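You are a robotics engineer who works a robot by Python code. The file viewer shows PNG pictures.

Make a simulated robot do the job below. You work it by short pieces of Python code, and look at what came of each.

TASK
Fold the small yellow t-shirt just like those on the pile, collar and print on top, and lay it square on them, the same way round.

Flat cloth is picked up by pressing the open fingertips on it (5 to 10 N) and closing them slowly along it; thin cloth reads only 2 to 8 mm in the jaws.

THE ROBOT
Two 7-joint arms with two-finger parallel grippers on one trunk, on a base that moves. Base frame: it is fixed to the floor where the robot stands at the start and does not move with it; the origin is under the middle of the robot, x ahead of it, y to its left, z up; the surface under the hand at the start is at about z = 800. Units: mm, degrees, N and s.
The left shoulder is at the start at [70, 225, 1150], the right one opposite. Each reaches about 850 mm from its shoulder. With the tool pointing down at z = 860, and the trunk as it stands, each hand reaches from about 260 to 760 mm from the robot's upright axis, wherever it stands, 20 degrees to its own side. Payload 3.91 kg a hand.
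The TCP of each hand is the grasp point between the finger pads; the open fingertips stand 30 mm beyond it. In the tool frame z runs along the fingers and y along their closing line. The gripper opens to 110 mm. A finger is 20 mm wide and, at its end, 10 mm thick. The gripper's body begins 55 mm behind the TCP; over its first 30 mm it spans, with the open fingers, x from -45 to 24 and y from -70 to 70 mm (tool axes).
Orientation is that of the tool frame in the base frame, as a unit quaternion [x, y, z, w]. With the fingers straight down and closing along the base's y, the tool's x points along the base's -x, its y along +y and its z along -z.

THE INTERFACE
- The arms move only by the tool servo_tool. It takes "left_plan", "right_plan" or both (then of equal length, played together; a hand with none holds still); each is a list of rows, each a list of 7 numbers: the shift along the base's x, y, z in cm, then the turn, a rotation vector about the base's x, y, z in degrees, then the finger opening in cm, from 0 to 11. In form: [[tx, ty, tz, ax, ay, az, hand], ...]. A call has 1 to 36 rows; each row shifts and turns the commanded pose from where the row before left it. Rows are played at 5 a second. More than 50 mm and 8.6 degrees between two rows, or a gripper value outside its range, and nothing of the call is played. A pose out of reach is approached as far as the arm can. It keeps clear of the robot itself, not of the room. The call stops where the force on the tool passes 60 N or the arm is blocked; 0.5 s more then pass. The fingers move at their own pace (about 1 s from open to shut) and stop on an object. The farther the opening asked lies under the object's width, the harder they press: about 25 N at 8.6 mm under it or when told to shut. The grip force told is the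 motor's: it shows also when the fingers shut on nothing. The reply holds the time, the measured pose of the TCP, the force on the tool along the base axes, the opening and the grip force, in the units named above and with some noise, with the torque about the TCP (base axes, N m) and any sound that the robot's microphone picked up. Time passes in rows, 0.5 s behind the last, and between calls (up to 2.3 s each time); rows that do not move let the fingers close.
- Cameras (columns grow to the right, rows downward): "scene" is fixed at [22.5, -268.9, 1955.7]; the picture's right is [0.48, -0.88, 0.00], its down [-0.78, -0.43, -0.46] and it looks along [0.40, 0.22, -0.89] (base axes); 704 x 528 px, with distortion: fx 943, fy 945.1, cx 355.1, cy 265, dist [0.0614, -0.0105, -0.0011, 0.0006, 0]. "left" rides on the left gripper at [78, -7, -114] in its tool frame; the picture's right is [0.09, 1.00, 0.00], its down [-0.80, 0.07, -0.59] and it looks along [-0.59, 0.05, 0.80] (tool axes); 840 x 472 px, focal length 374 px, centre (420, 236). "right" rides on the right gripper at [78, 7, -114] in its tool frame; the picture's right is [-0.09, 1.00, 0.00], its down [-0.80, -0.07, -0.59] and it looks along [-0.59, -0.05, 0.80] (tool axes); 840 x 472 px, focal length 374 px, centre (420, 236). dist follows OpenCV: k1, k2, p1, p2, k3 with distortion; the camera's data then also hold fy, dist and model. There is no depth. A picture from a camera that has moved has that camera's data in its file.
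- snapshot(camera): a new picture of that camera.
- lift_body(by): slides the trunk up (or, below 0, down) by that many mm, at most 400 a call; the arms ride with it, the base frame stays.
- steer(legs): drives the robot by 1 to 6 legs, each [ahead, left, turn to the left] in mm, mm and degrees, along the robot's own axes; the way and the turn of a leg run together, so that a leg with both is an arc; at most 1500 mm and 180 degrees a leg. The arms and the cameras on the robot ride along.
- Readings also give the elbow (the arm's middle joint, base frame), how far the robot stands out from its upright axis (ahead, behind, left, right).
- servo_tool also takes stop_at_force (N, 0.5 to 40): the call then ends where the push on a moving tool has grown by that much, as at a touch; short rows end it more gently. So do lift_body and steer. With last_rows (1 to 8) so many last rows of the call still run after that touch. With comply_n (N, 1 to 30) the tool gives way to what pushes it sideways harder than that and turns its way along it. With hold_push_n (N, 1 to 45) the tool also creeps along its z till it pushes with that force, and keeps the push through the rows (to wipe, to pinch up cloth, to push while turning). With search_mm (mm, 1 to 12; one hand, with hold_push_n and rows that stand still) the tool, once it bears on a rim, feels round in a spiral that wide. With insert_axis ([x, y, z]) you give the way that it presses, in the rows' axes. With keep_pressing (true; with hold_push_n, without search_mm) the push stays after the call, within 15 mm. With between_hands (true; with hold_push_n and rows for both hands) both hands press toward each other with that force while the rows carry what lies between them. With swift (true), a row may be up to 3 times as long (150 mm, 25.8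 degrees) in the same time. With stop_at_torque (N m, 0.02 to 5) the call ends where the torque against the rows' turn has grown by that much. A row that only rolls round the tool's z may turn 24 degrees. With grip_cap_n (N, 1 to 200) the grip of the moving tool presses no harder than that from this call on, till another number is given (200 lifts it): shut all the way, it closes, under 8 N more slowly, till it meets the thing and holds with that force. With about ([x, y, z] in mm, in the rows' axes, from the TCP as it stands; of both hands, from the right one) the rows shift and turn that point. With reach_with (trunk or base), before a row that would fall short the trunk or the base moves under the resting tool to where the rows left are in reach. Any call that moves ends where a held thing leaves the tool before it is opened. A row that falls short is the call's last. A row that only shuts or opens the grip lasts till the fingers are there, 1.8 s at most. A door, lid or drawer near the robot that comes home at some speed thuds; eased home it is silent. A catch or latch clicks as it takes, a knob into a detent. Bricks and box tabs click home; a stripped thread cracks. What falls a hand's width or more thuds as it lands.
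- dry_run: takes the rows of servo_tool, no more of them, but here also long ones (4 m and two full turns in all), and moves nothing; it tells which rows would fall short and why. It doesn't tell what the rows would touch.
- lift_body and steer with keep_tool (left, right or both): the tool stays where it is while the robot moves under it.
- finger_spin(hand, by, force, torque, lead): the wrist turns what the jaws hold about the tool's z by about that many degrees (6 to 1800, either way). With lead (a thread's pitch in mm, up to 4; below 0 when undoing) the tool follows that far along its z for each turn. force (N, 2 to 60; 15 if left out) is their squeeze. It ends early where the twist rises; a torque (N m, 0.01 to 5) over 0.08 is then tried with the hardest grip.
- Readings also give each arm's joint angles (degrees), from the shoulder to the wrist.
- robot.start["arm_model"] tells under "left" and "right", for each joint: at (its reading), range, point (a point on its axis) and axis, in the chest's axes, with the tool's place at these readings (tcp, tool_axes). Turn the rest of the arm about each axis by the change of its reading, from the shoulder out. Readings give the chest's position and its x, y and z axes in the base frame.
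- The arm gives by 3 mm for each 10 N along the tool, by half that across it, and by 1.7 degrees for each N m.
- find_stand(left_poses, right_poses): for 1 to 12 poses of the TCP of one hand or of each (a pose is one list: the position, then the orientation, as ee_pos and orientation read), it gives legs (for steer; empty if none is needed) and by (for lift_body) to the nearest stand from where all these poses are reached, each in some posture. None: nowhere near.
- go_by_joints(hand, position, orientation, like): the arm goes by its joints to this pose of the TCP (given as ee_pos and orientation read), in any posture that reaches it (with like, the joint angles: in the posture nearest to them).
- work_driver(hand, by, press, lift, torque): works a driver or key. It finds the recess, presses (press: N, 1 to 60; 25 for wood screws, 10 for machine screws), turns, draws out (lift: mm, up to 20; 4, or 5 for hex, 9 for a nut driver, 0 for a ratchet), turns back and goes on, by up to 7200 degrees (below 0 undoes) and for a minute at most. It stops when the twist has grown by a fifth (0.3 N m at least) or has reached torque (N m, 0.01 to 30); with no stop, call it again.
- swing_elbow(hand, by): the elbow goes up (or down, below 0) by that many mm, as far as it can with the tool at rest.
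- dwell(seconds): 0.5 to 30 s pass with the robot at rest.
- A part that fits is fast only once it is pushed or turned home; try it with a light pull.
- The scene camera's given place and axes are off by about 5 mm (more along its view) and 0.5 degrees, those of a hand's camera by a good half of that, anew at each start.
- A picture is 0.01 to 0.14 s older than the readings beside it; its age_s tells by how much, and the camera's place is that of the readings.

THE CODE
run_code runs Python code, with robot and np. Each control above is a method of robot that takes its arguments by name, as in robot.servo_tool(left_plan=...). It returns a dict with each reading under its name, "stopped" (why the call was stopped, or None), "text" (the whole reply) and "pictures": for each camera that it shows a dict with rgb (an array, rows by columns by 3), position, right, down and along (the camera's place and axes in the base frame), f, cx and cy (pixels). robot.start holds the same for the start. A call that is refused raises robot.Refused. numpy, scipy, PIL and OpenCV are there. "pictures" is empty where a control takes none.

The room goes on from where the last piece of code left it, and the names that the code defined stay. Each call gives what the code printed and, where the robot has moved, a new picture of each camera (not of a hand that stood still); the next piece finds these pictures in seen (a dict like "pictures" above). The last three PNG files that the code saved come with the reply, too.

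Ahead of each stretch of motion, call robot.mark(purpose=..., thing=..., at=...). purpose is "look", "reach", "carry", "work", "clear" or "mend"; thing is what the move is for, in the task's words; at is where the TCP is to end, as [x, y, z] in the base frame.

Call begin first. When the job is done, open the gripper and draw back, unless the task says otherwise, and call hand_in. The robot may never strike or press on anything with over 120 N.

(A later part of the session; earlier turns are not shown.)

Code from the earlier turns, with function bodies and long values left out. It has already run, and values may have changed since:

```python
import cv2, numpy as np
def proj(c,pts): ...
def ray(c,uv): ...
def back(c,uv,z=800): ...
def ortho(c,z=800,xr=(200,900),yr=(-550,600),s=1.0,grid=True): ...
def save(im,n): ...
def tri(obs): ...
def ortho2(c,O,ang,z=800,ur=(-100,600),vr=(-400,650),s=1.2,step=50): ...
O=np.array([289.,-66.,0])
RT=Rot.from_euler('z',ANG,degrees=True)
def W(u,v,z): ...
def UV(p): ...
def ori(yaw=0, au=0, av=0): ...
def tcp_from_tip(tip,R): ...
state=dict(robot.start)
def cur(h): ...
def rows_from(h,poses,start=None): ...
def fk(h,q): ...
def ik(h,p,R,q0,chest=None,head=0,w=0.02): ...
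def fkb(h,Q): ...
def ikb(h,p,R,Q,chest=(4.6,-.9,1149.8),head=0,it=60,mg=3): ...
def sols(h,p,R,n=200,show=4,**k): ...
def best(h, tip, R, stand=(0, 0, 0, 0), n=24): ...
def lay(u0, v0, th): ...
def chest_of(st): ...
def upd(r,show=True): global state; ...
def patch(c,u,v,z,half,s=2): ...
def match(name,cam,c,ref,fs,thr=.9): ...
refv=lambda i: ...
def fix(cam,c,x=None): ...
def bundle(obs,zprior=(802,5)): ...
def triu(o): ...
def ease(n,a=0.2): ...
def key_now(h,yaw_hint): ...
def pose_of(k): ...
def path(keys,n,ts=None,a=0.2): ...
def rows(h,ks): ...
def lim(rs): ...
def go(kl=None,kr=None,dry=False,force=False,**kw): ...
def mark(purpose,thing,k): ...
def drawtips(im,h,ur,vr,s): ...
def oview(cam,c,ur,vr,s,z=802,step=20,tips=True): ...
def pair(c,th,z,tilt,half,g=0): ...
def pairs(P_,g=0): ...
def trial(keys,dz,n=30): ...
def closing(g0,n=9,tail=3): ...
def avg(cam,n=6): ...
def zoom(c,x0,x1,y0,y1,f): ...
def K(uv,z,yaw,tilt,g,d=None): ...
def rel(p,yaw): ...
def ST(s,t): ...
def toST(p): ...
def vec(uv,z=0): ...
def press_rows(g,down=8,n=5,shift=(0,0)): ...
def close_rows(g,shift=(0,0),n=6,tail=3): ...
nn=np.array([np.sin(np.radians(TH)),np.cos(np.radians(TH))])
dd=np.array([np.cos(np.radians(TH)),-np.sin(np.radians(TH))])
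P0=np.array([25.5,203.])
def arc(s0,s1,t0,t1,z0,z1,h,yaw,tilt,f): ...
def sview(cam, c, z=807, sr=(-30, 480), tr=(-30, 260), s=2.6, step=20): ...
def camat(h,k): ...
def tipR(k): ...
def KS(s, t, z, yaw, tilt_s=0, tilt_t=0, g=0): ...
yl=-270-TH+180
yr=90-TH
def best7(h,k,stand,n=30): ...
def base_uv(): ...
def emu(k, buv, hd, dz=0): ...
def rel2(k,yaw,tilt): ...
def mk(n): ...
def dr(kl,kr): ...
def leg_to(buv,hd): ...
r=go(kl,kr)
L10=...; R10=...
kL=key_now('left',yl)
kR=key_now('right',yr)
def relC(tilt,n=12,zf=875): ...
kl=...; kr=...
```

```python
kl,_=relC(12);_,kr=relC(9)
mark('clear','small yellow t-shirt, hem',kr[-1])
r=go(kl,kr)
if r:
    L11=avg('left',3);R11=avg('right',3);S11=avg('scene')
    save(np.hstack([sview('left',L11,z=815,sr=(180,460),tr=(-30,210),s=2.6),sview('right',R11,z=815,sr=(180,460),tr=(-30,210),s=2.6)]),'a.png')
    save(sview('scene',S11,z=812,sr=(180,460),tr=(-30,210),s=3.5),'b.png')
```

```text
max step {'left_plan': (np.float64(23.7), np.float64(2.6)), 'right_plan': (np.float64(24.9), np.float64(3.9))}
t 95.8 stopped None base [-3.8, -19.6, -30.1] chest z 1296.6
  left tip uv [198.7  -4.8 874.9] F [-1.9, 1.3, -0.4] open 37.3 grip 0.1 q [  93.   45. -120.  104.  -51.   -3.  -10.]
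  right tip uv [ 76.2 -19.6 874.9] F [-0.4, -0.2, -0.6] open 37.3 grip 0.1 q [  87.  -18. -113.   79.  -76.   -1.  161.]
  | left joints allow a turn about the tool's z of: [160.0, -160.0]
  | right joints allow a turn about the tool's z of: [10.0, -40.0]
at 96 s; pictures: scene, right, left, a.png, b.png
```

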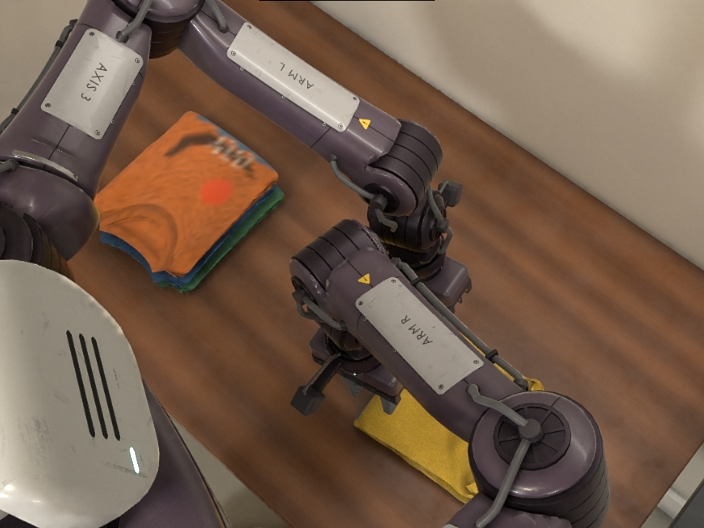

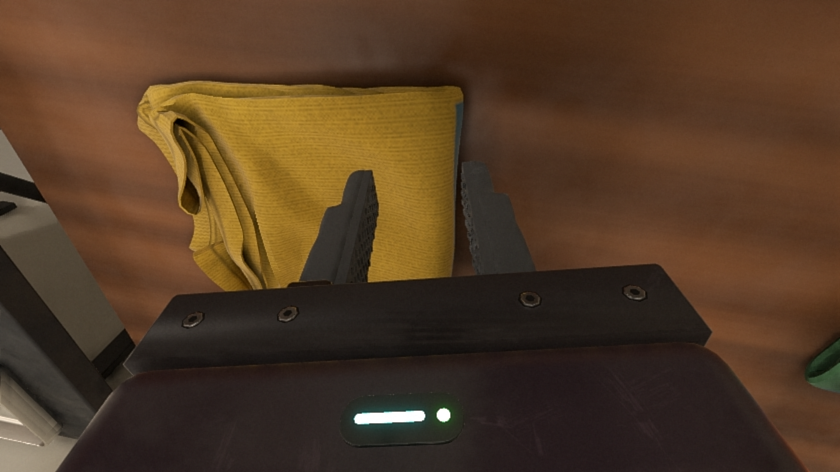

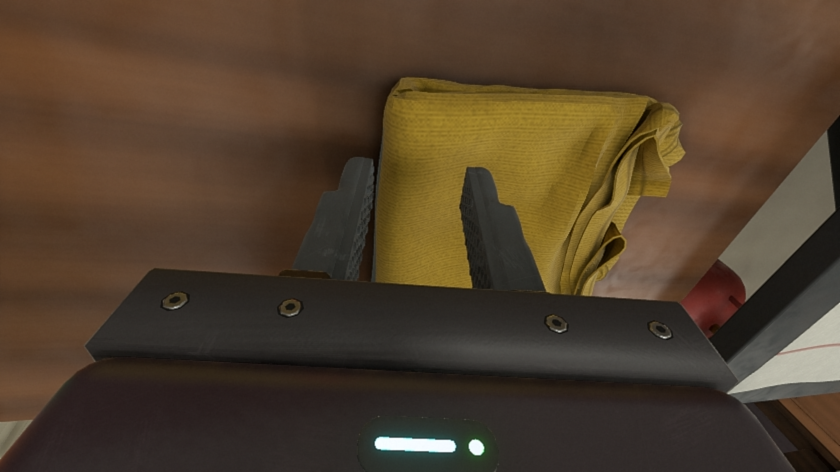

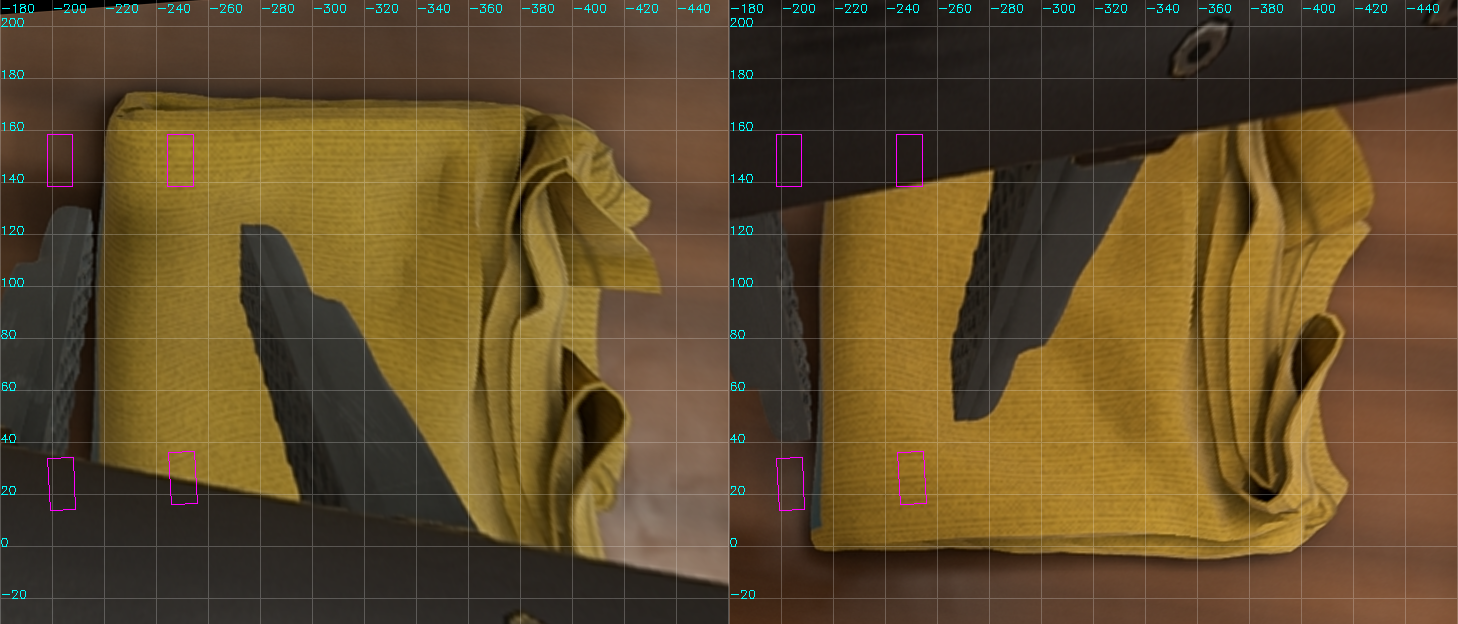

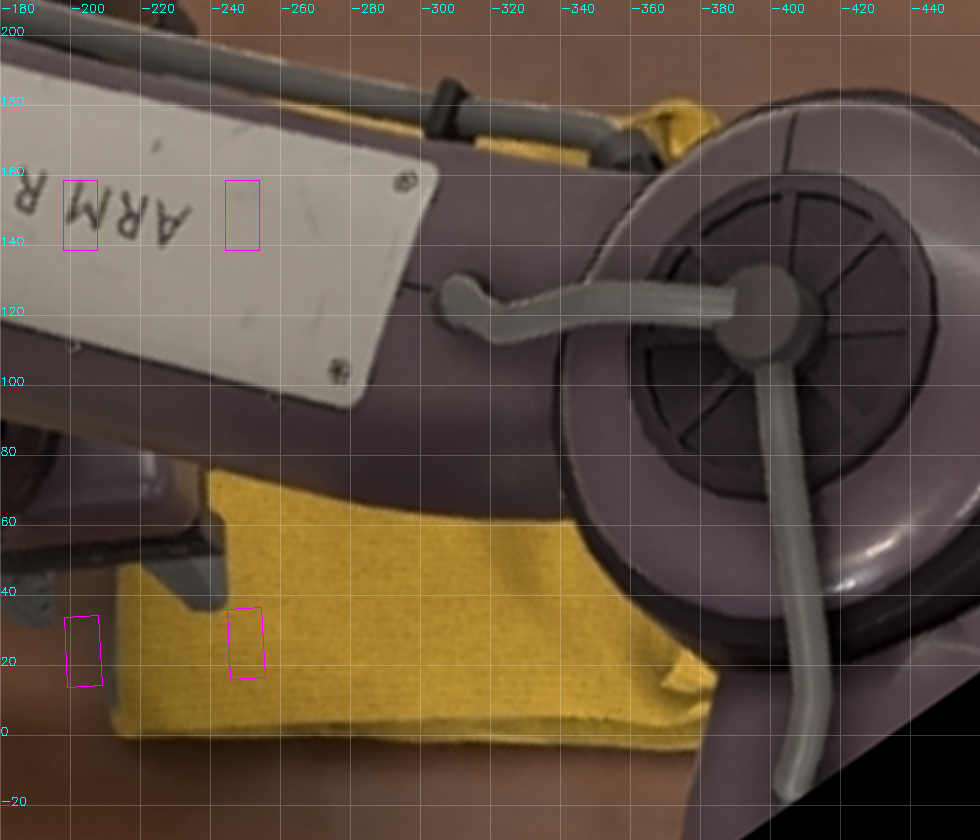

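```python
save(zoom(R11,120,330,70,300,5),'a.png');save(zoom(L11,520,710,70,300,5),'b.png')
def grid_img(c,z,sr,tr,s):
    ss=np.arange(sr[0],sr[1],1/s);tt=np.arange(tr[1],tr[0],-1/s);T,Sg=np.meshgrid(tt,ss,indexing='ij')
    uvp=P0+Sg[...,None]*dd+T[...,None]*nn
    pts=O+RT.apply(np.c_[uvp.reshape(-1,2),np.zeros(Sg.size)])+[0,0,z]
    uv=proj(c,pts).reshape(Sg.shape+(2,)).astype(np.float32)
    return cv2.remap(np.ascontiguousarray(c['rgb']),uv[...,0],uv[...,1],cv2.INTER_LINEAR)
def sweep(c1,c2,sr,tr,zs,s=2,win=31):
    out=[]
    for z in zs:
        A=[]
        for c in(c1,c2):
            g=grid_img(c,z,sr,tr,s)[...,:2].astype(np.float32).mean(2);g=np.log(g+5);g=cv2.GaussianBlur(g,(0,0),1.0)-cv2.GaussianBlur(g,(0,0),5);A.append(np.clip(g,-.04,.04))
        f=lambda x:cv2.blur(x,(win,win))
        out.append(f(A[0]*A[1])/np.sqrt(f(A[0]**2)*f(A[1]**2)+1e-12))
    out=np.array(out);return np.array(zs)[out.argmax(0)],out.max(0)
Z,Q=sweep(fix('left',L11),fix('right',R11),(210,430),(0,170),np.arange(802,850,.5))
print('   s',list(range(220,421,20)))
for t in range(150,0,-20): print(t,[f'{Z[(170-t)*2,(s_-210)*2]:.0f}({Q[(170-t)*2,(s_-210)*2]:.1f})' for s_ in range(220,421,20)])
```

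```text
s [220, 240, 260, 280, 300, 320, 340, 360, 380, 400, 420]
150 ['841(0.1)', '822(0.2)', '848(0.3)', '806(0.2)', '828(0.3)', '832(0.2)', '826(0.3)', '830(0.2)', '814(0.1)', '820(0.3)', '824(0.5)']
130 ['841(0.2)', '848(0.2)', '825(0.3)', '832(0.2)', '836(0.2)', '826(0.2)', '838(0.2)', '808(0.3)', '821(0.5)', '810(0.6)', '819(0.6)']
110 ['832(0.5)', '824(0.2)', '826(0.5)', '804(0.5)', '818(0.2)', '816(0.2)', '844(0.3)', '838(0.3)', '808(0.5)', '835(0.3)', '810(0.1)']
90 ['842(0.7)', '835(0.2)', '821(0.4)', '835(0.2)', '820(0.2)', '823(0.3)', '846(0.5)', '838(0.6)', '803(0.6)', '822(0.4)', '827(0.2)']
70 ['838(0.8)', '839(0.3)', '843(0.2)', '824(0.3)', '838(0.2)', '806(0.4)', '828(0.2)', '847(0.4)', '835(0.3)', '816(0.4)', '804(0.3)']
50 ['826(0.7)', '832(0.2)', '822(0.3)', '807(0.2)', '839(0.3)', '812(0.2)', '830(0.5)', '840(0.6)', '838(0.5)', '846(0.5)', '834(0.5)']
30 ['805(0.6)', '811(0.2)', '844(0.2)', '819(0.2)', '834(0.2)', '840(0.3)', '816(0.3)', '834(0.3)', '802(0.5)', '848(0.6)', '848(0.5)']
10 ['810(0.2)', '817(0.2)', '818(0.3)', '820(0.3)', '846(0.2)', '810(0.4)', '812(0.5)', '814(0.3)', '824(0.2)', '839(0.2)', '830(0.4)']
at 96 s; pictures: a.png, b.png
```

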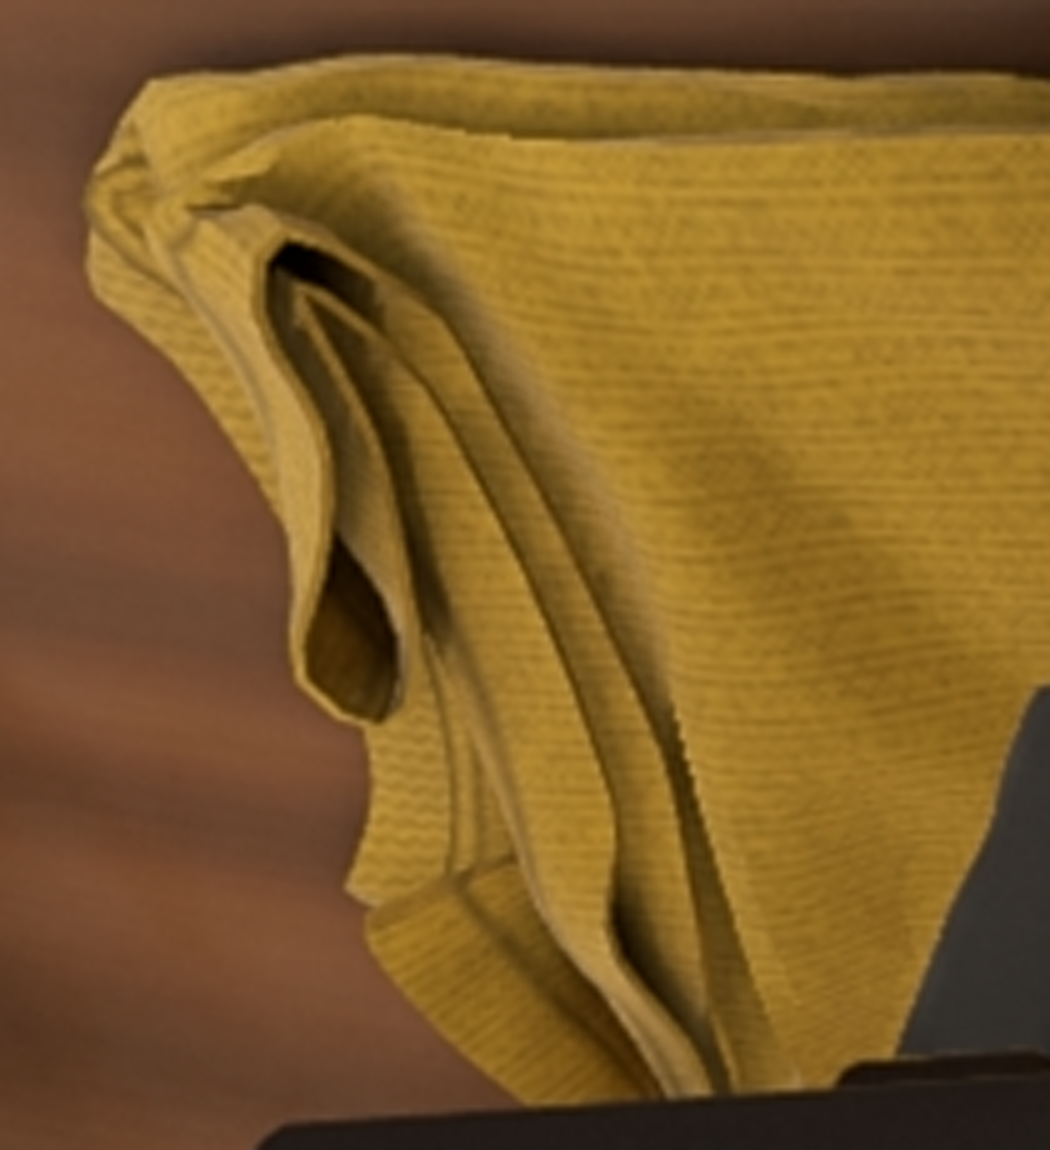

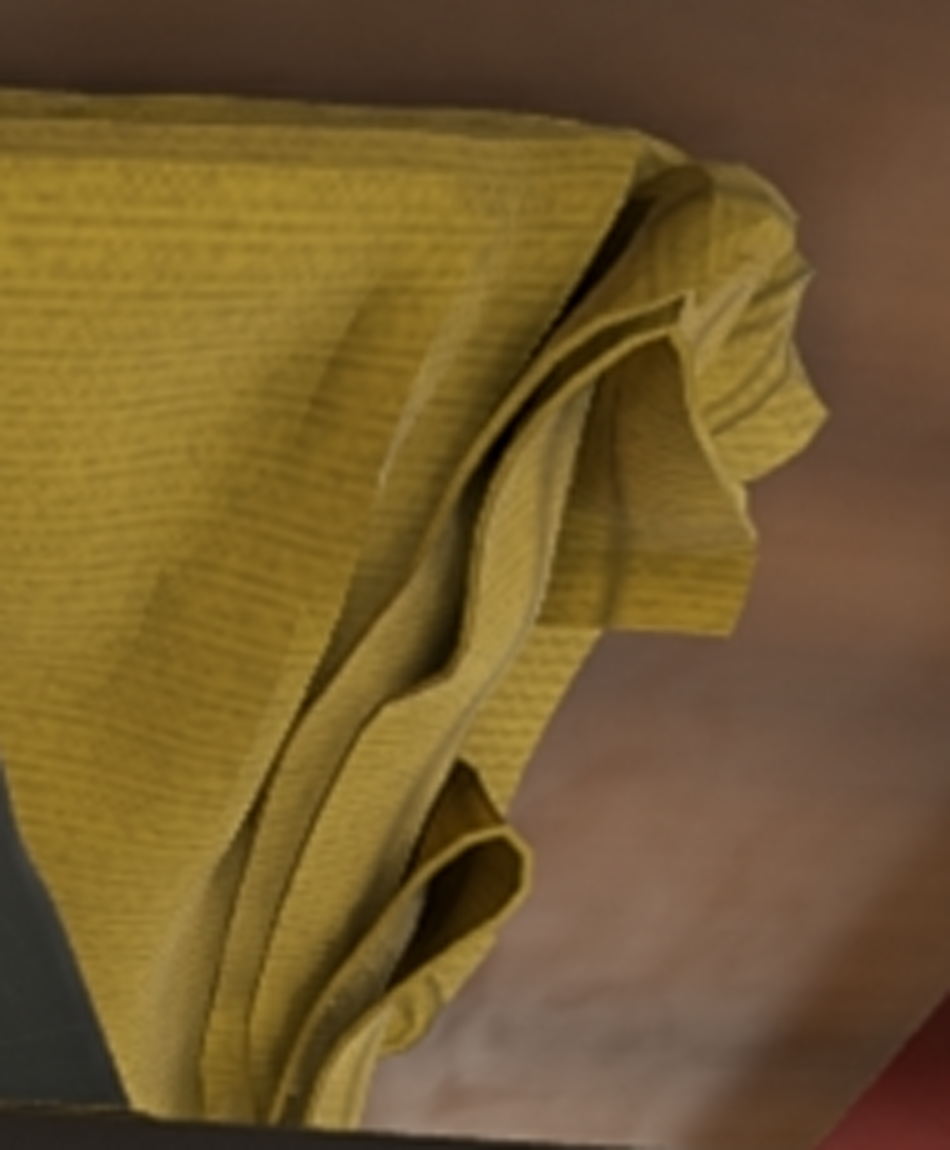

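```python
l11,r11,s11=fix('left',L11),fix('right',R11),fix('scene',S11)
def tst(o):
    p,e=tri(o);u=UV(p);return toST(u),u[2],[x.tolist() for x in e]
zr=lambda x,y:(120+x/5,70+y/5);zl=lambda x,y:(520+x/5,70+y/5)
print('flap1 loop',tst([(r11,zr(370,718)),(l11,zl(515,828))]))
print('notch',tst([(r11,zr(612,930)),(l11,zl(445,678))]))
print('notch2',tst([(r11,zr(618,800)),(l11,zl(385,703))]))
print('flap2 corner',tst([(r11,zr(368,925)),(l11,zl(730,635))]))
print('collar far',tst([(r11,zr(348,888)),(l11,zl(828,412))]))
# curves: intersect the front-panel hem edge seen in both pictures
def curve_tri(c1,p1,c2,p2):
    p2=np.array(p2,float);t=np.linspace(0,len(p2)-1,200);p2=np.c_[np.interp(t,range(len(p2)),p2[:,0]),np.interp(t,range(len(p2)),p2[:,1])]
    for p in p1:
        best_=min(((np.abs(np.array(tri([(c1,p),(c2,q)])[1])).sum(),i) for i,q in enumerate(p2)))
        print('   ',tst([(c1,p),(c2,p2[best_[1]])])[:2],round(best_[0],1))
print('front hem edge');curve_tri(r11,[zr(445,320),zr(560,550),zr(668,760),zr(700,980)],l11,[zl(690,295),zl(560,350),zl(460,470),zl(410,580),zl(320,680),zl(250,810),zl(203,1050)])
print('back hem edge');curve_tri(r11,[zr(428,380),zr(540,590),zr(660,1030)],l11,[zl(670,330),zl(570,380),zl(480,480),zl(462,630),zl(445,678),zl(385,703),zl(290,860),zl(248,1020)])
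print('crest');curve_tri(r11,[zr(680,720),zr(720,880),zr(765,1000)],l11,[zl(640,150),zl(540,260),zl(420,390),zl(375,490),zl(345,620),zl(290,720),zl(230,850)])
```

```text
flap1 loop (array([391.7,  77.3]), np.float64(832.5), [[-2.8, 1.0], [-2.7, -0.9]])
notch (array([363. , 107.4]), np.float64(838.3), [[-2.4, 1.0], [-2.7, -0.7]])
notch2 (array([366.6,  95.1]), np.float64(825.0), [[-3.9, 1.5], [-4.2, -1.1]])
flap2 corner (array([404.9, 111.8]), np.float64(836.6), [[-3.1, 1.4], [-3.7, -1.1]])
collar far (array([436.6, 129.9]), np.float64(807.5), [[-2.1, 0.9], [-2.7, -0.6]])
front hem edge
    (array([415.5,  49.8]), np.float64(759.1)) 0.0
    (array([373. ,  64.7]), np.float64(805.4)) 0.0
    (array([348.8,  81.8]), np.float64(831.6)) 3.7
    (array([349.8, 114.3]), np.float64(838.6)) 0.0
back hem edge
    (array([390.7,  43.2]), np.float64(797.4)) 1.7
    (array([368.8,  63.6]), np.float64(819.7)) 5.8
    (array([367.8, 134.1]), np.float64(829.3)) 0.0
crest
    (array([346.6,  75.7]), np.float64(831.6)) 8.6
    (array([334.9,  88.7]), np.float64(847.5)) 2.9
    (array([325.1,  97.6]), np.float64(859.3)) 1.7
at 96 s; pictures: none, as the robot has not moved
```

```python
def wipe(h,t,yaw,tilt,g,t_end,tilt_end):
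    k0=key_now(h,yaw);off=g/2+5;dz=(g/2+4)*np.sin(np.radians(tilt))
    pts=[(318,846),(338,828),(365,825),(390,821),(404,815)]
    ks=[k0]+[KS(s+off,t,z+dz,yaw,tilt,0,g) for s,z in pts]
    a=list(path(ks,17,[0,.26,.42,.62,.82,1],a=.12))
    back_=[a[-1],KS(404+off,t,850,yaw,tilt,0,g),KS(370,t,880,yaw,tilt,0,g),KS(270,t_end,885,yaw,tilt_end,0,38),KS(226,t_end,870,yaw,tilt_end,0,38)]
    return a,list(path(back_,12,[0,.2,.42,.78,1],a=.15))
for tL_,tR_ in((138,32),(142,28)):
    aL,bL=wipe('left',tL_,yl,8,37,149,12);aR,bR=wipe('right',tR_,yr+2,8,37,25,9)
    print(tL_,tR_,lim(rows('left',aL+bL)),end=' ');dr(aL+bL,aR+bR)
```

```text
138 32 (np.float64(33.4), np.float64(1.5)) 29 every row is in reach
142 28 (np.float64(33.4), np.float64(1.5)) 29 every row is in reach
at 96 s; pictures: scene
```

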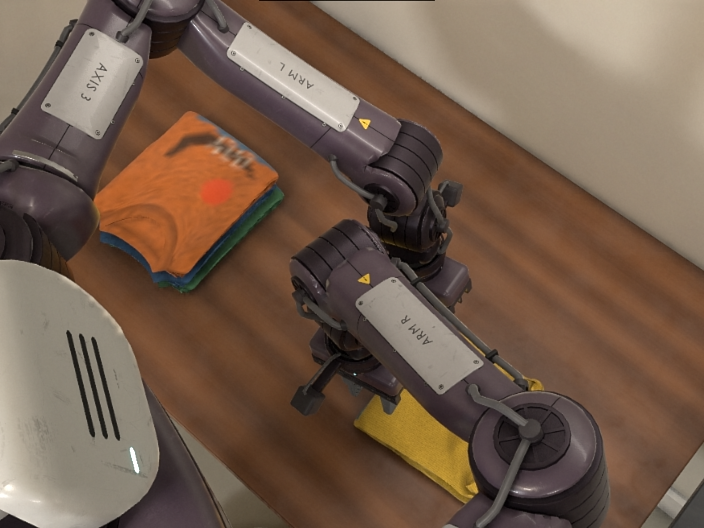

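```python
def wipe(h,t,yaw,tilt,g):
    k0=key_now(h,yaw);off=g/2+5;dz=(g/2+4)*np.sin(np.radians(tilt))
    pts=[(300,846),(326,829),(360,825.5),(386,821),(402,815)]
    ks=[k0]+[KS(s+off,t,z+dz,yaw,tilt,0,g) for s,z in pts]
    return list(path(ks,17,[0,.24,.41,.63,.83,1],a=.12))
aL=wipe('left',140,yl,8,37.3);aR=wipe('right',30,yr+2,8,37.3)
mark('mend','small yellow t-shirt, smooth the curled hem flat',aR[-1])
r=go(aL,aR)
if r:
    L12=avg('left',3);R12=avg('right',3);S12=avg('scene')
    save(sview('scene',S12,z=815,sr=(180,480),tr=(-30,210),s=3.5),'b.png')
```

```text
max step {'left_plan': (np.float64(29.3), np.float64(1.2)), 'right_plan': (np.float64(28.6), np.float64(0.4))}
t 100.2 stopped None base [-3.8, -19.6, -30.1] chest z 1297.8
  left tip uv [ 212.3 -204.3  818.7] F [-1.2, 1.7, 1.2] open 37.3 grip 0.0 q [  80.    3. -113.   60.  -56.    3.   -6.]
  right tip uv [ 102.3 -216.   818.2] F [1.7, -1.4, 0.2] open 37.3 grip 0.0 q [  86.   11. -121.   88.  -65.   -8.  142.]
  | left joints allow a turn about the tool's z of: [0.0, -150.0]
  | right joints allow a turn about the tool's z of: [0.0, -160.0]
at 100 s; pictures: scene, right, left, b.png
```

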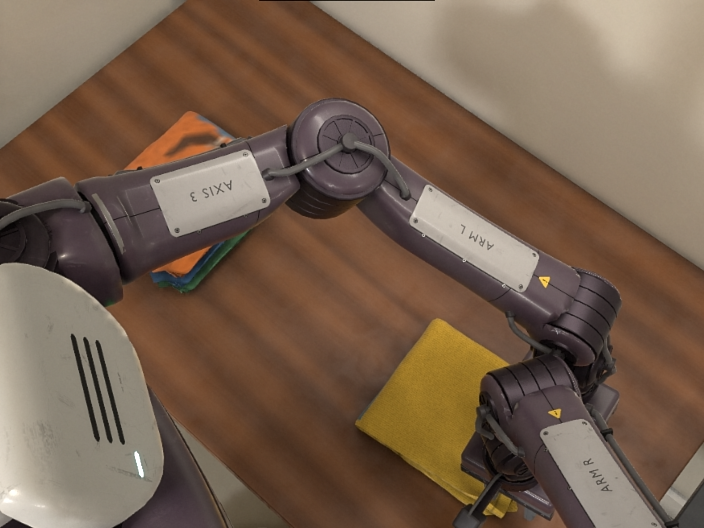

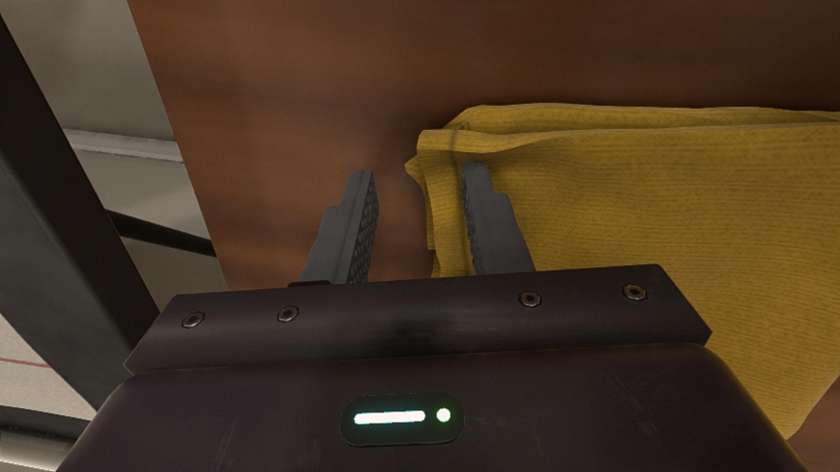

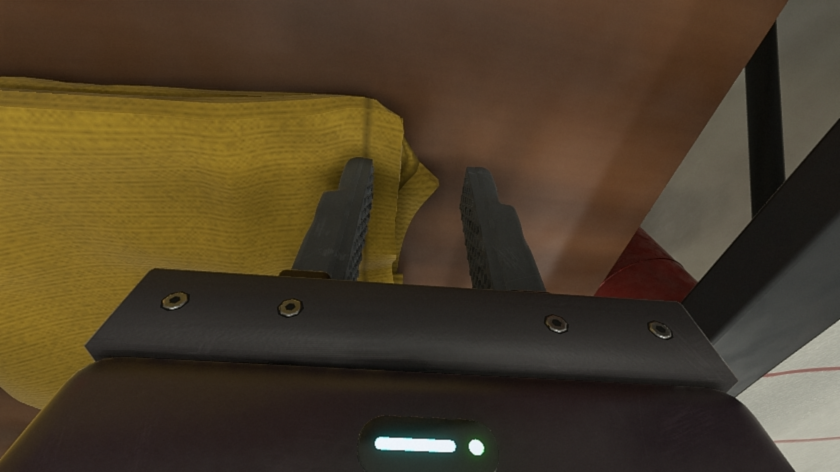

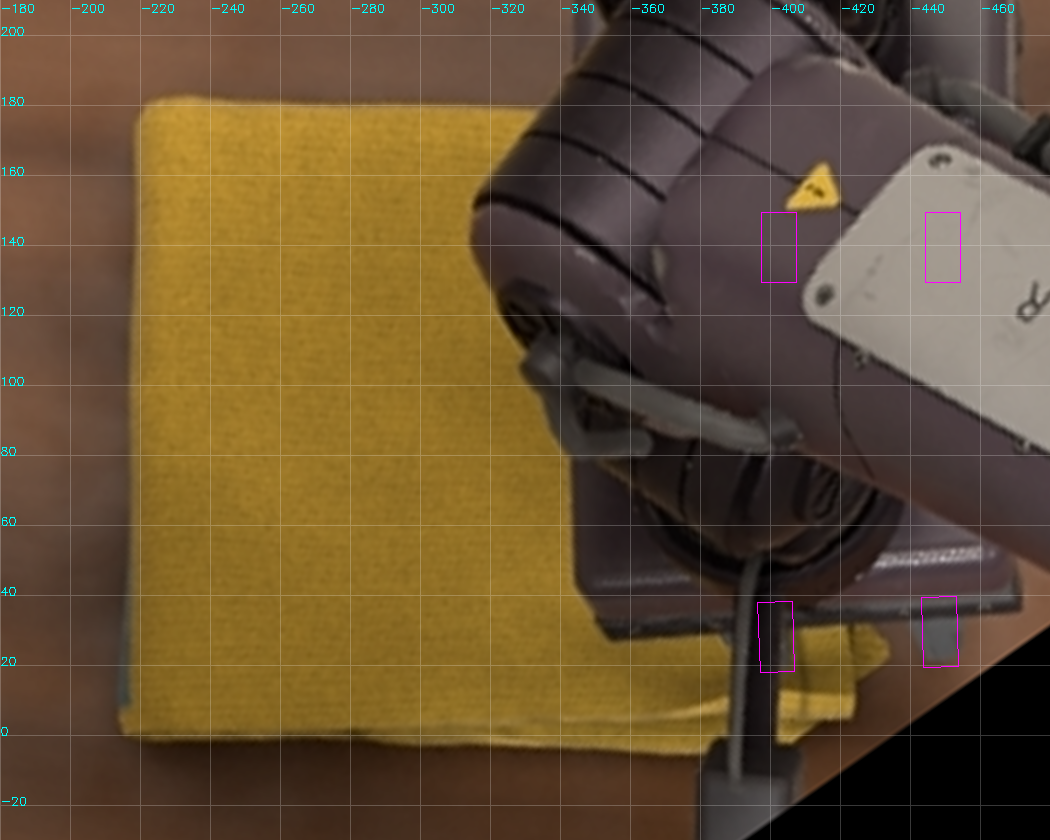

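```python
def backpath(h,yaw,t0,s_e,t_e,tilt,zf=838):
    k0=key_now(h,yaw);s0=toST(k0)[0]
    return list(path([k0,KS(s0,t0,850,yaw,8,0,38),KS(s0-40,t0,874,yaw,8,0,38),KS(270,t_e,874,yaw,tilt,0,38),KS(s_e,t_e,zf,yaw,tilt,0,38)],13,[0,.2,.38,.76,1],a=.15))
for tilt in(14,13,12,11,10):
  for dy in(2,):
    kl=backpath('left',yl+1,140,231,150,14);kr=backpath('right',yr+dy,30,228,26,tilt)
    r=robot.dry_run(left_plan=rows('left',kl+[KS(231,150,803,yl,14),KS(236,150,850,yl,14)]),right_plan=rows('right',kr+[KS(228,26,803,yr+dy,tilt),KS(235,26,850,yr+dy,tilt)]));print(tilt,dy,r['text'][:140])
```

```text
14 2 right hand would fall short: row 12, 14 (row 12: the arm would meet the robot's body; short by 18.0 mm and 0.0 degrees; the last pose is in 
13 2 right hand would fall short: row 12, 14 (row 12: the arm would meet the robot's body; short by 15.0 mm and 0.0 degrees; the last pose is in 
12 2 right hand would fall short: row 12, 14 (row 12: the arm would meet the robot's body; short by 7.0 mm and 0.0 degrees; the last pose is in r
11 2 right hand would fall short: row 13 (row 13: the arm would meet the robot's body; short by 8.0 mm and 0.0 degrees; the last pose is in reach
10 2 every row is in reach
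at 100 s; pictures: scene
```

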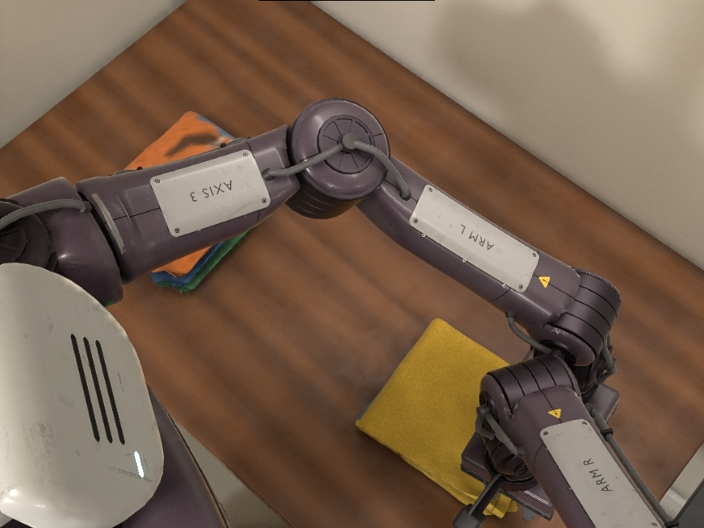

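```python
b,h0=base_uv();ST3=((-298,117),h0)
def up(h,yaw,t0,t1):
    k0=key_now(h,yaw);s0=toST(k0)[0]
    return list(path([k0,KS(s0-2,t0,845,yaw,9,0,38),KS(s0-30,(t0+t1)/2,868,yaw,12,0,38),KS(s0-58,t1,872,yaw,14,0,38)],7,[0,.33,.7,1],a=.25))
kl=up('left',yl+1,140,136);kr=up('right',yr+1,30,11)
eL=[emu(KS(231,150,z,yl+1,14),*ST3) for z in(850,803)];eR=[emu(KS(228,25,z,yr+1,14),*ST3) for z in(850,803)]
d=robot.dry_run(left_plan=rows('left',kl+eL),right_plan=rows('right',kr+eR));print(d['text'])
if 'every row' in d['text']:
    mark('reach','small yellow t-shirt, folded end',KS(228,25,872,yr+1,14))
    r=go(kl,kr)
    r=upd(robot.steer(legs=[leg_to(*ST3)]));print(base_uv(),toST(key_now('left',yl)),toST(key_now('right',yr)))
    L12=avg('left',3);R12=avg('right',3);S12=avg('scene')
    save(np.hstack([sview('left',L12,z=815,sr=(180,460),tr=(-30,210),s=2.6),sview('right',R12,z=815,sr=(180,460),tr=(-30,210),s=2.6)]),'a.png')
```

```text
every row is in reach
max step {'left_plan': (np.float64(19.9), np.float64(1.6)), 'right_plan': (np.float64(20.5), np.float64(1.6))}
t 102.2 stopped None base [-3.8, -19.6, -30.1] chest z 1300.3
  left tip uv [ 202.8 -146.   871.3] F [-0.2, 1.2, 0.1] open 37.3 grip 0.1 q [  84.   23. -109.   86.  -54.   -3.   -3.]
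  right tip uv [  78.8 -160.   871.4] F [0.2, -0.6, 1.0] open 37.3 grip 0.1 q [  90.    0. -117.   94.  -76.   -7.  158.]
  | left joints allow a turn about the tool's z of: [170.0, -160.0]
  | right joints allow a turn about the tool's z of: [10.0, -170.0]
t 104.0 stopped None base [23.9, 110.2, -29.8] chest z 1300.4
  left tip uv [201.9  -7.3 871.8] F [-1.4, -0.4, 0.0] open 37.3 grip 0.0 q [  84.   23. -109.   86.  -54.   -3.   -3.]
  right tip uv [ 77.6 -21.7 872. ] F [0.4, 0.2, -1.0] open 37.3 grip 0.0 q [  90.    0. -117.   94.  -76.   -7.  158.]
(array([-296.95273146,  114.6452148 ]), -29.8) [228.9 151.4] [229.2  26.4]
at 104 s; pictures: scene, right, left, a.png
```

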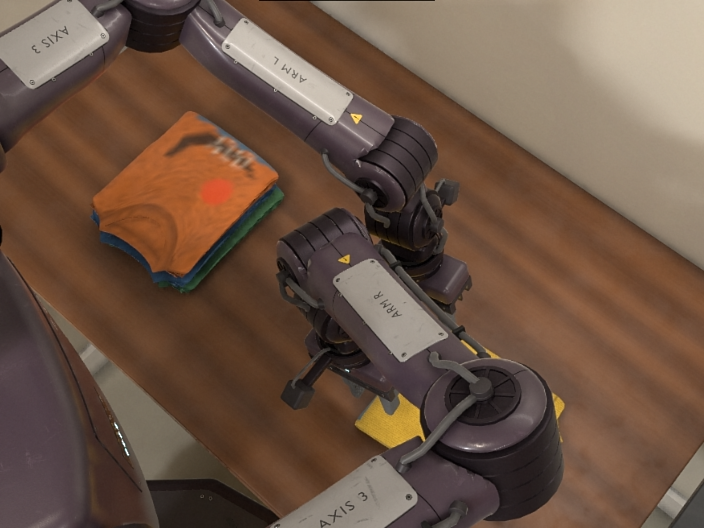

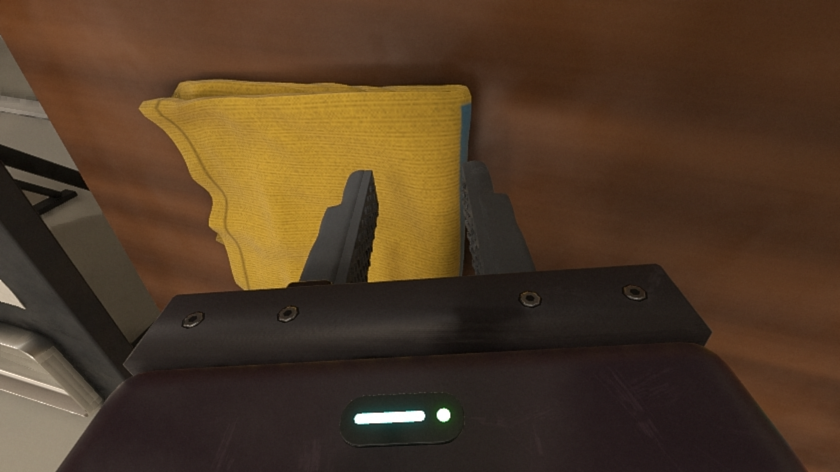

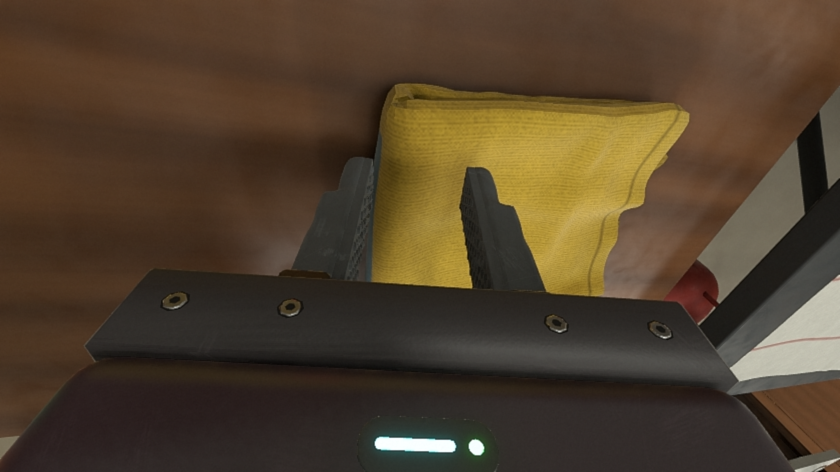

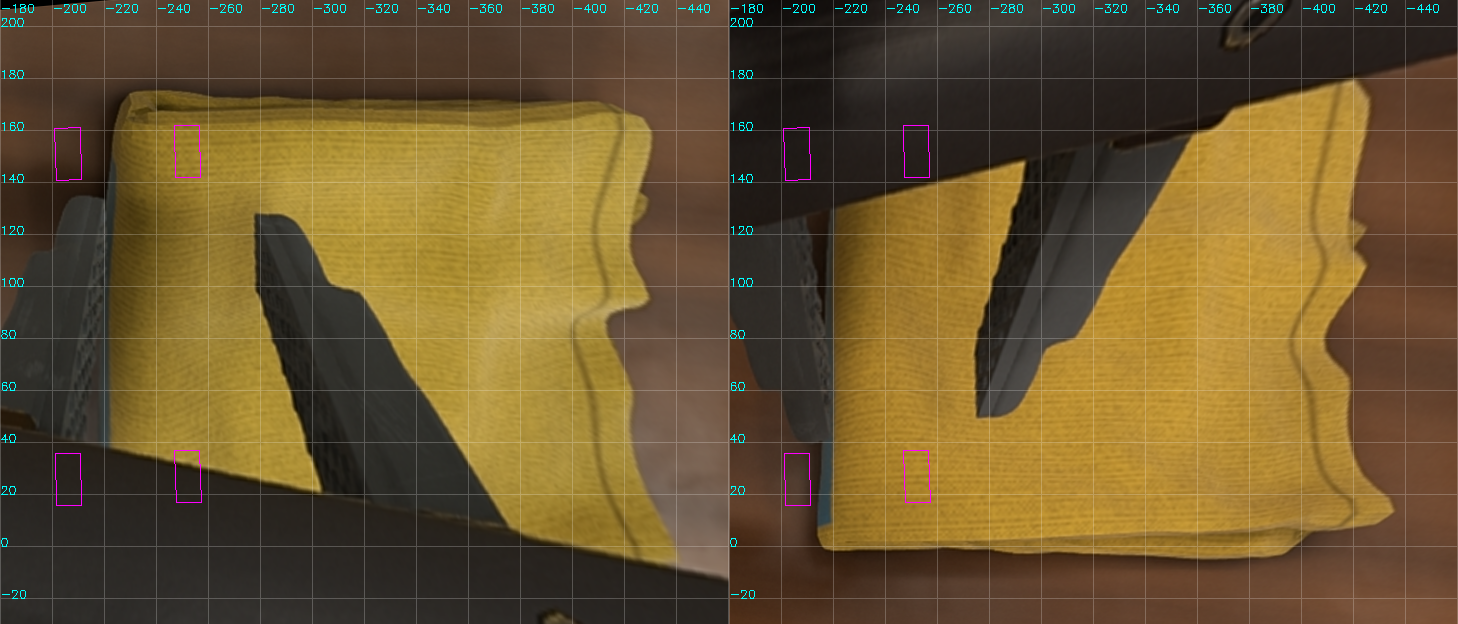

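```python
print(state['left_elbow'],state['right_elbow'])
ST4=((-297,117),10)
def pairD(cu,cv,rot,z,tilt,half=62,g=0,skew=0):
    # rot: heading of the line hand->fold (0 = along +u). tilt>0: fingers point back toward the collar
    a=np.radians(rot);e=np.array([np.cos(a),np.sin(a)]);l=np.array([-e[1],e[0]]);c=np.array([cu,cv],float);ax=tilt*l
    return [*(c+half*l),z,rot-90,ax[0],ax[1],g],[*(c-half*l),z,rot+90+skew,ax[0],ax[1],g]
def pairsD(Pp): 
    o=[pairD(*p) for p in Pp];return [x[0] for x in o],[x[1] for x in o]
# at the pick-up the collar->fold direction is -dd
rot0=np.degrees(np.arctan2(-dd[1],-dd[0]));print(rot0)
print(np.round(pairD(*ST(230,88),rot0,805,14),1),np.round(KS(230,150,805,yl,14),1),np.round(KS(230,26,805,yr,14),1))
```

```text
[490.0, 220.0, 1266.0] [240.0, -254.0, 1291.0]
96.50000000000001
[[ 77.4 -22.6 805.    6.5 -13.9  -1.6   0. ]
 [200.6  -8.5 805.  186.5 -13.9  -1.6   0. ]] [ 200.6   -8.5  805.  -173.5  -13.9   -1.6    0. ] [ 77.4 -22.6 805.    6.5 -13.9  -1.6   0. ]
at 104 s; pictures: none, as the robot has not moved
```

```python
def try_D(st4,dz,pre,post,verbose=True):
    c0=ST(230,88)
    A=path([(c0[0],c0[1],-83.5,805,-14,62,0,1),(c0[0],c0[1]+5,-83.5,900,-12,62,0,4),((c0[0]+pre[0])/2+8,(c0[1]+pre[1])/2,-75,1040,-5,62,0,4),(*pre,62,0,0)],12,[0,.25,.62,1],a=.01)
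    l1,r1=pairsD(A)
    B=path(post,18,a=.01);l2,r2=pairsD(B)
    l2=[emu(k,*st4,dz) for k in l2];r2=[emu(k,*st4,dz) for k in r2]
    k0l,k0r=pairD(c0[0],c0[1],-83.5,805,-14)
    r=robot.dry_run(left_plan=rows('left',[k0l]+l1+l2),right_plan=rows('right',[k0r]+r1+r2));print(st4,dz,[x[:150] for x in r['text'].split('\n')])
def unemu_c(cu,cv,rot,st4):
    k=emu([cu,cv,0,rot,0,0,0],*st4);return k[0],k[1],k[3]
for hd in(6,10,14):
    st4=((-297,117),hd)
    pu,pv,pr_=unemu_c(8,364,3.6,st4);print('pre',round(pu),round(pv),round(pr_))
    for tt in(8,):
        try_D(st4,0,(pu,pv,pr_,1090,tt),[(8,364,3.6,1090,tt,62,0,0),(115,371,3.6,975,6,62,0,0),(225,378,3.6,872,5,62,0,0),(240,379,3.6,900,0,62,0,0)])
```

```text
pre 95 137 -32
((-297, 117), 6) 0 ['every row is in reach']
pre 95 109 -36
((-297, 117), 10) 0 ['every row is in reach']
pre 94 82 -40
((-297, 117), 14) 0 ['left hand would fall short: row 24 (row 24: the arm would meet the other arm; short by 12.0 mm and 0.0 degrees; another posture of the arm reaches the', 'right hand would fall short: row 24 (row 24: the arm would meet the other arm; short by 12.0 mm and 0.0 degrees; another posture of the arm reaches th']
at 104 s; pictures: scene
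```

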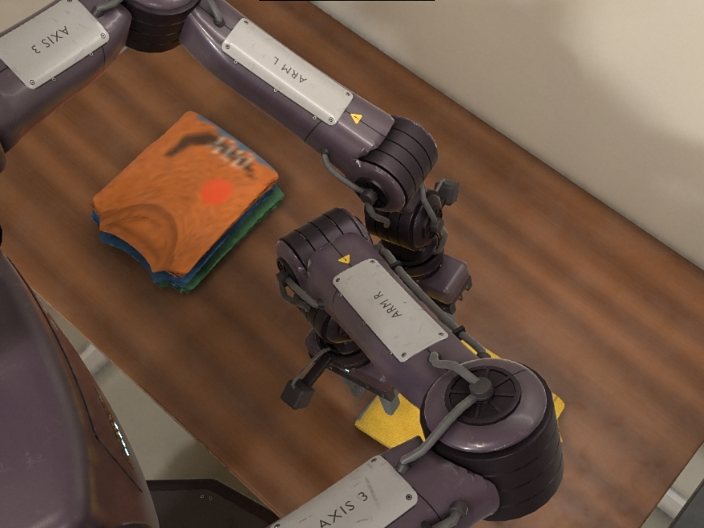

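```python
kl=path([key_now('left',yl),KS(230,150.5,819,yl+1.5,14,0,37.3)],5,a=.3);kr=path([key_now('right',yr),KS(225.5,25.5,819,yr+1.5,14,0,37.3)],5,a=.3)
mark('reach','small yellow t-shirt, folded end',KS(228,25.5,807,yr+1.5,14))
r=go(kl,kr)
r=upd(robot.servo_tool(left_plan=press_rows(37.3,7,7,1.5*dd),right_plan=press_rows(37.3,7,7,1.5*dd),hold_push_n=7))
print(toST(key_now('left',yl)),toST(key_now('right',yr)))
```

```text
max step {'left_plan': (np.float64(13.8), np.float64(0.1)), 'right_plan': (np.float64(13.8), np.float64(0.1))}
t 105.5 stopped None base [23.9, 110.2, -29.8] chest z 1300.4
  left tip uv [201.   -9.9 818.6] F [-0.9, 0.7, -0.4] open 37.3 grip 0.0 q [  79.   21. -111.   80.  -49.   -5.   -7.]
  right tip uv [ 76.  -19.5 818.3] F [1.6, -0.4, -0.5] open 37.3 grip 0.0 q [  83.   -2. -121.   86.  -72.  -11.  156.]
  | left joints allow a turn about the tool's z of: [170.0, -170.0]
  | right joints allow a turn about the tool's z of: [20.0, -160.0]
t 107.5 stopped None base [23.9, 110.2, -29.8] chest z 1300.4
  left tip uv [200.8 -12.6 807. ] F [-2.0, 2.9, 7.9] open 37.3 grip 0.4 q [  77.   19. -112.   77.  -48.   -4.   -8.]
  right tip uv [ 76.7 -22.1 807.1] F [3.5, -0.6, 6.2] open 37.0 grip 0.0 q [  82.   -2. -122.   85.  -70.  -12.  154.]
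  | left joints allow a turn about the tool's z of: [120.0, -270.0]
  | right joints allow a turn about the tool's z of: [20.0, -160.0]
[234.  149.7] [229.4  25.4]
at 108 s; pictures: scene, right, left
```

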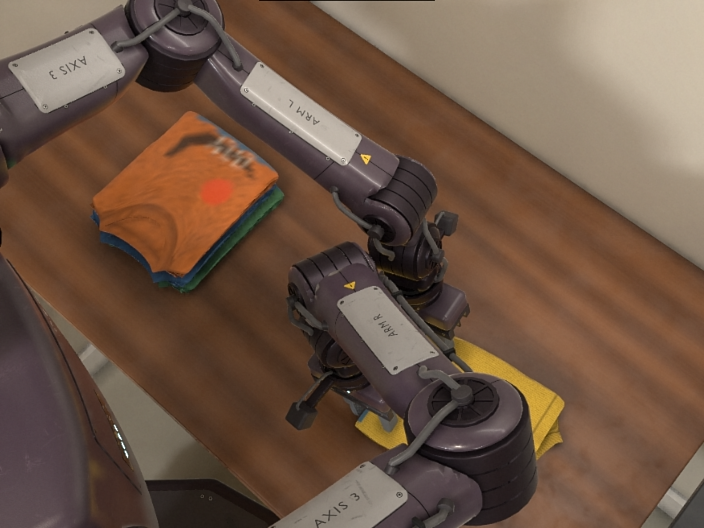

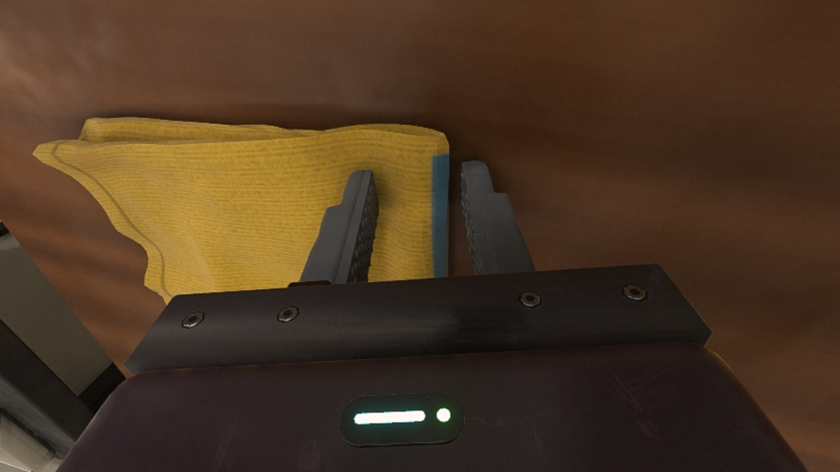

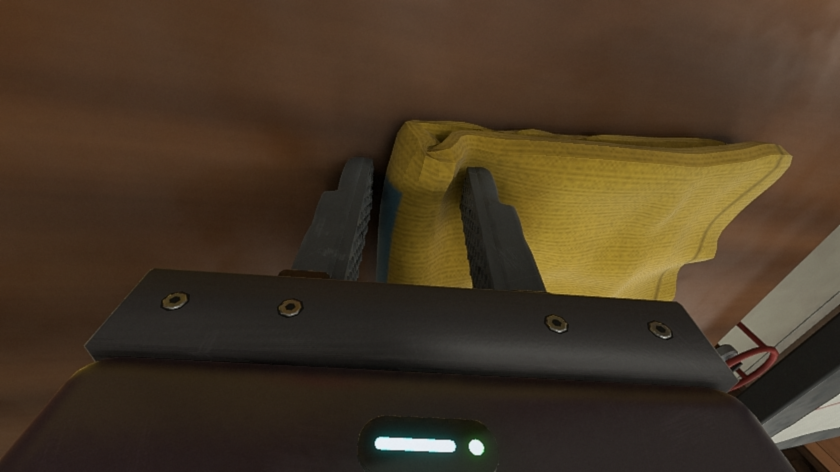

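```python
rv=[float(x) for x in RT.apply([-nn[0],-nn[1],0])*1.0]
gs=[3.2,2.7,2.2,1.7,1.2,0.6]
rw=[vec(0.7*dd)+rv+[g] for g in gs]+[[0,0,0,0,0,0,0]]*4
mark('work','small yellow t-shirt, grip the folded end',KS(235,25.5,807,yr+1.5,20))
r=upd(robot.servo_tool(left_plan=rw,right_plan=rw,hold_push_n=7))
print(toST(key_now('left',yl)),toST(key_now('right',yr)))
L13=avg('left',2);R13=avg('right',2)
save(np.hstack([zoom(L13,330,510,90,300,4),zoom(R13,330,510,90,300,4)]),'a.png')
```

```text
t 109.9 stopped None base [23.9, 110.2, -29.8] chest z 1300.4
  left tip uv [201.9 -21.  807.6] F [-1.4, 1.2, 6.6] open 8.2 grip 23.9 q [  75.   23. -111.   80.  -42.   -5.  -10.]
  right tip uv [ 78.6 -30.5 807.6] F [2.5, -0.5, 7.2] open 6.9 grip 19.5 q [  81.   -7. -124.   81.  -75.  -12.  156.]
  | left joints allow a turn about the tool's z of: [180.0, -270.0]
  | right joints allow a turn about the tool's z of: [20.0, -130.0]
[242.5 149.9] [238.   26.3]
at 110 s; pictures: scene, right, left, a.png
```

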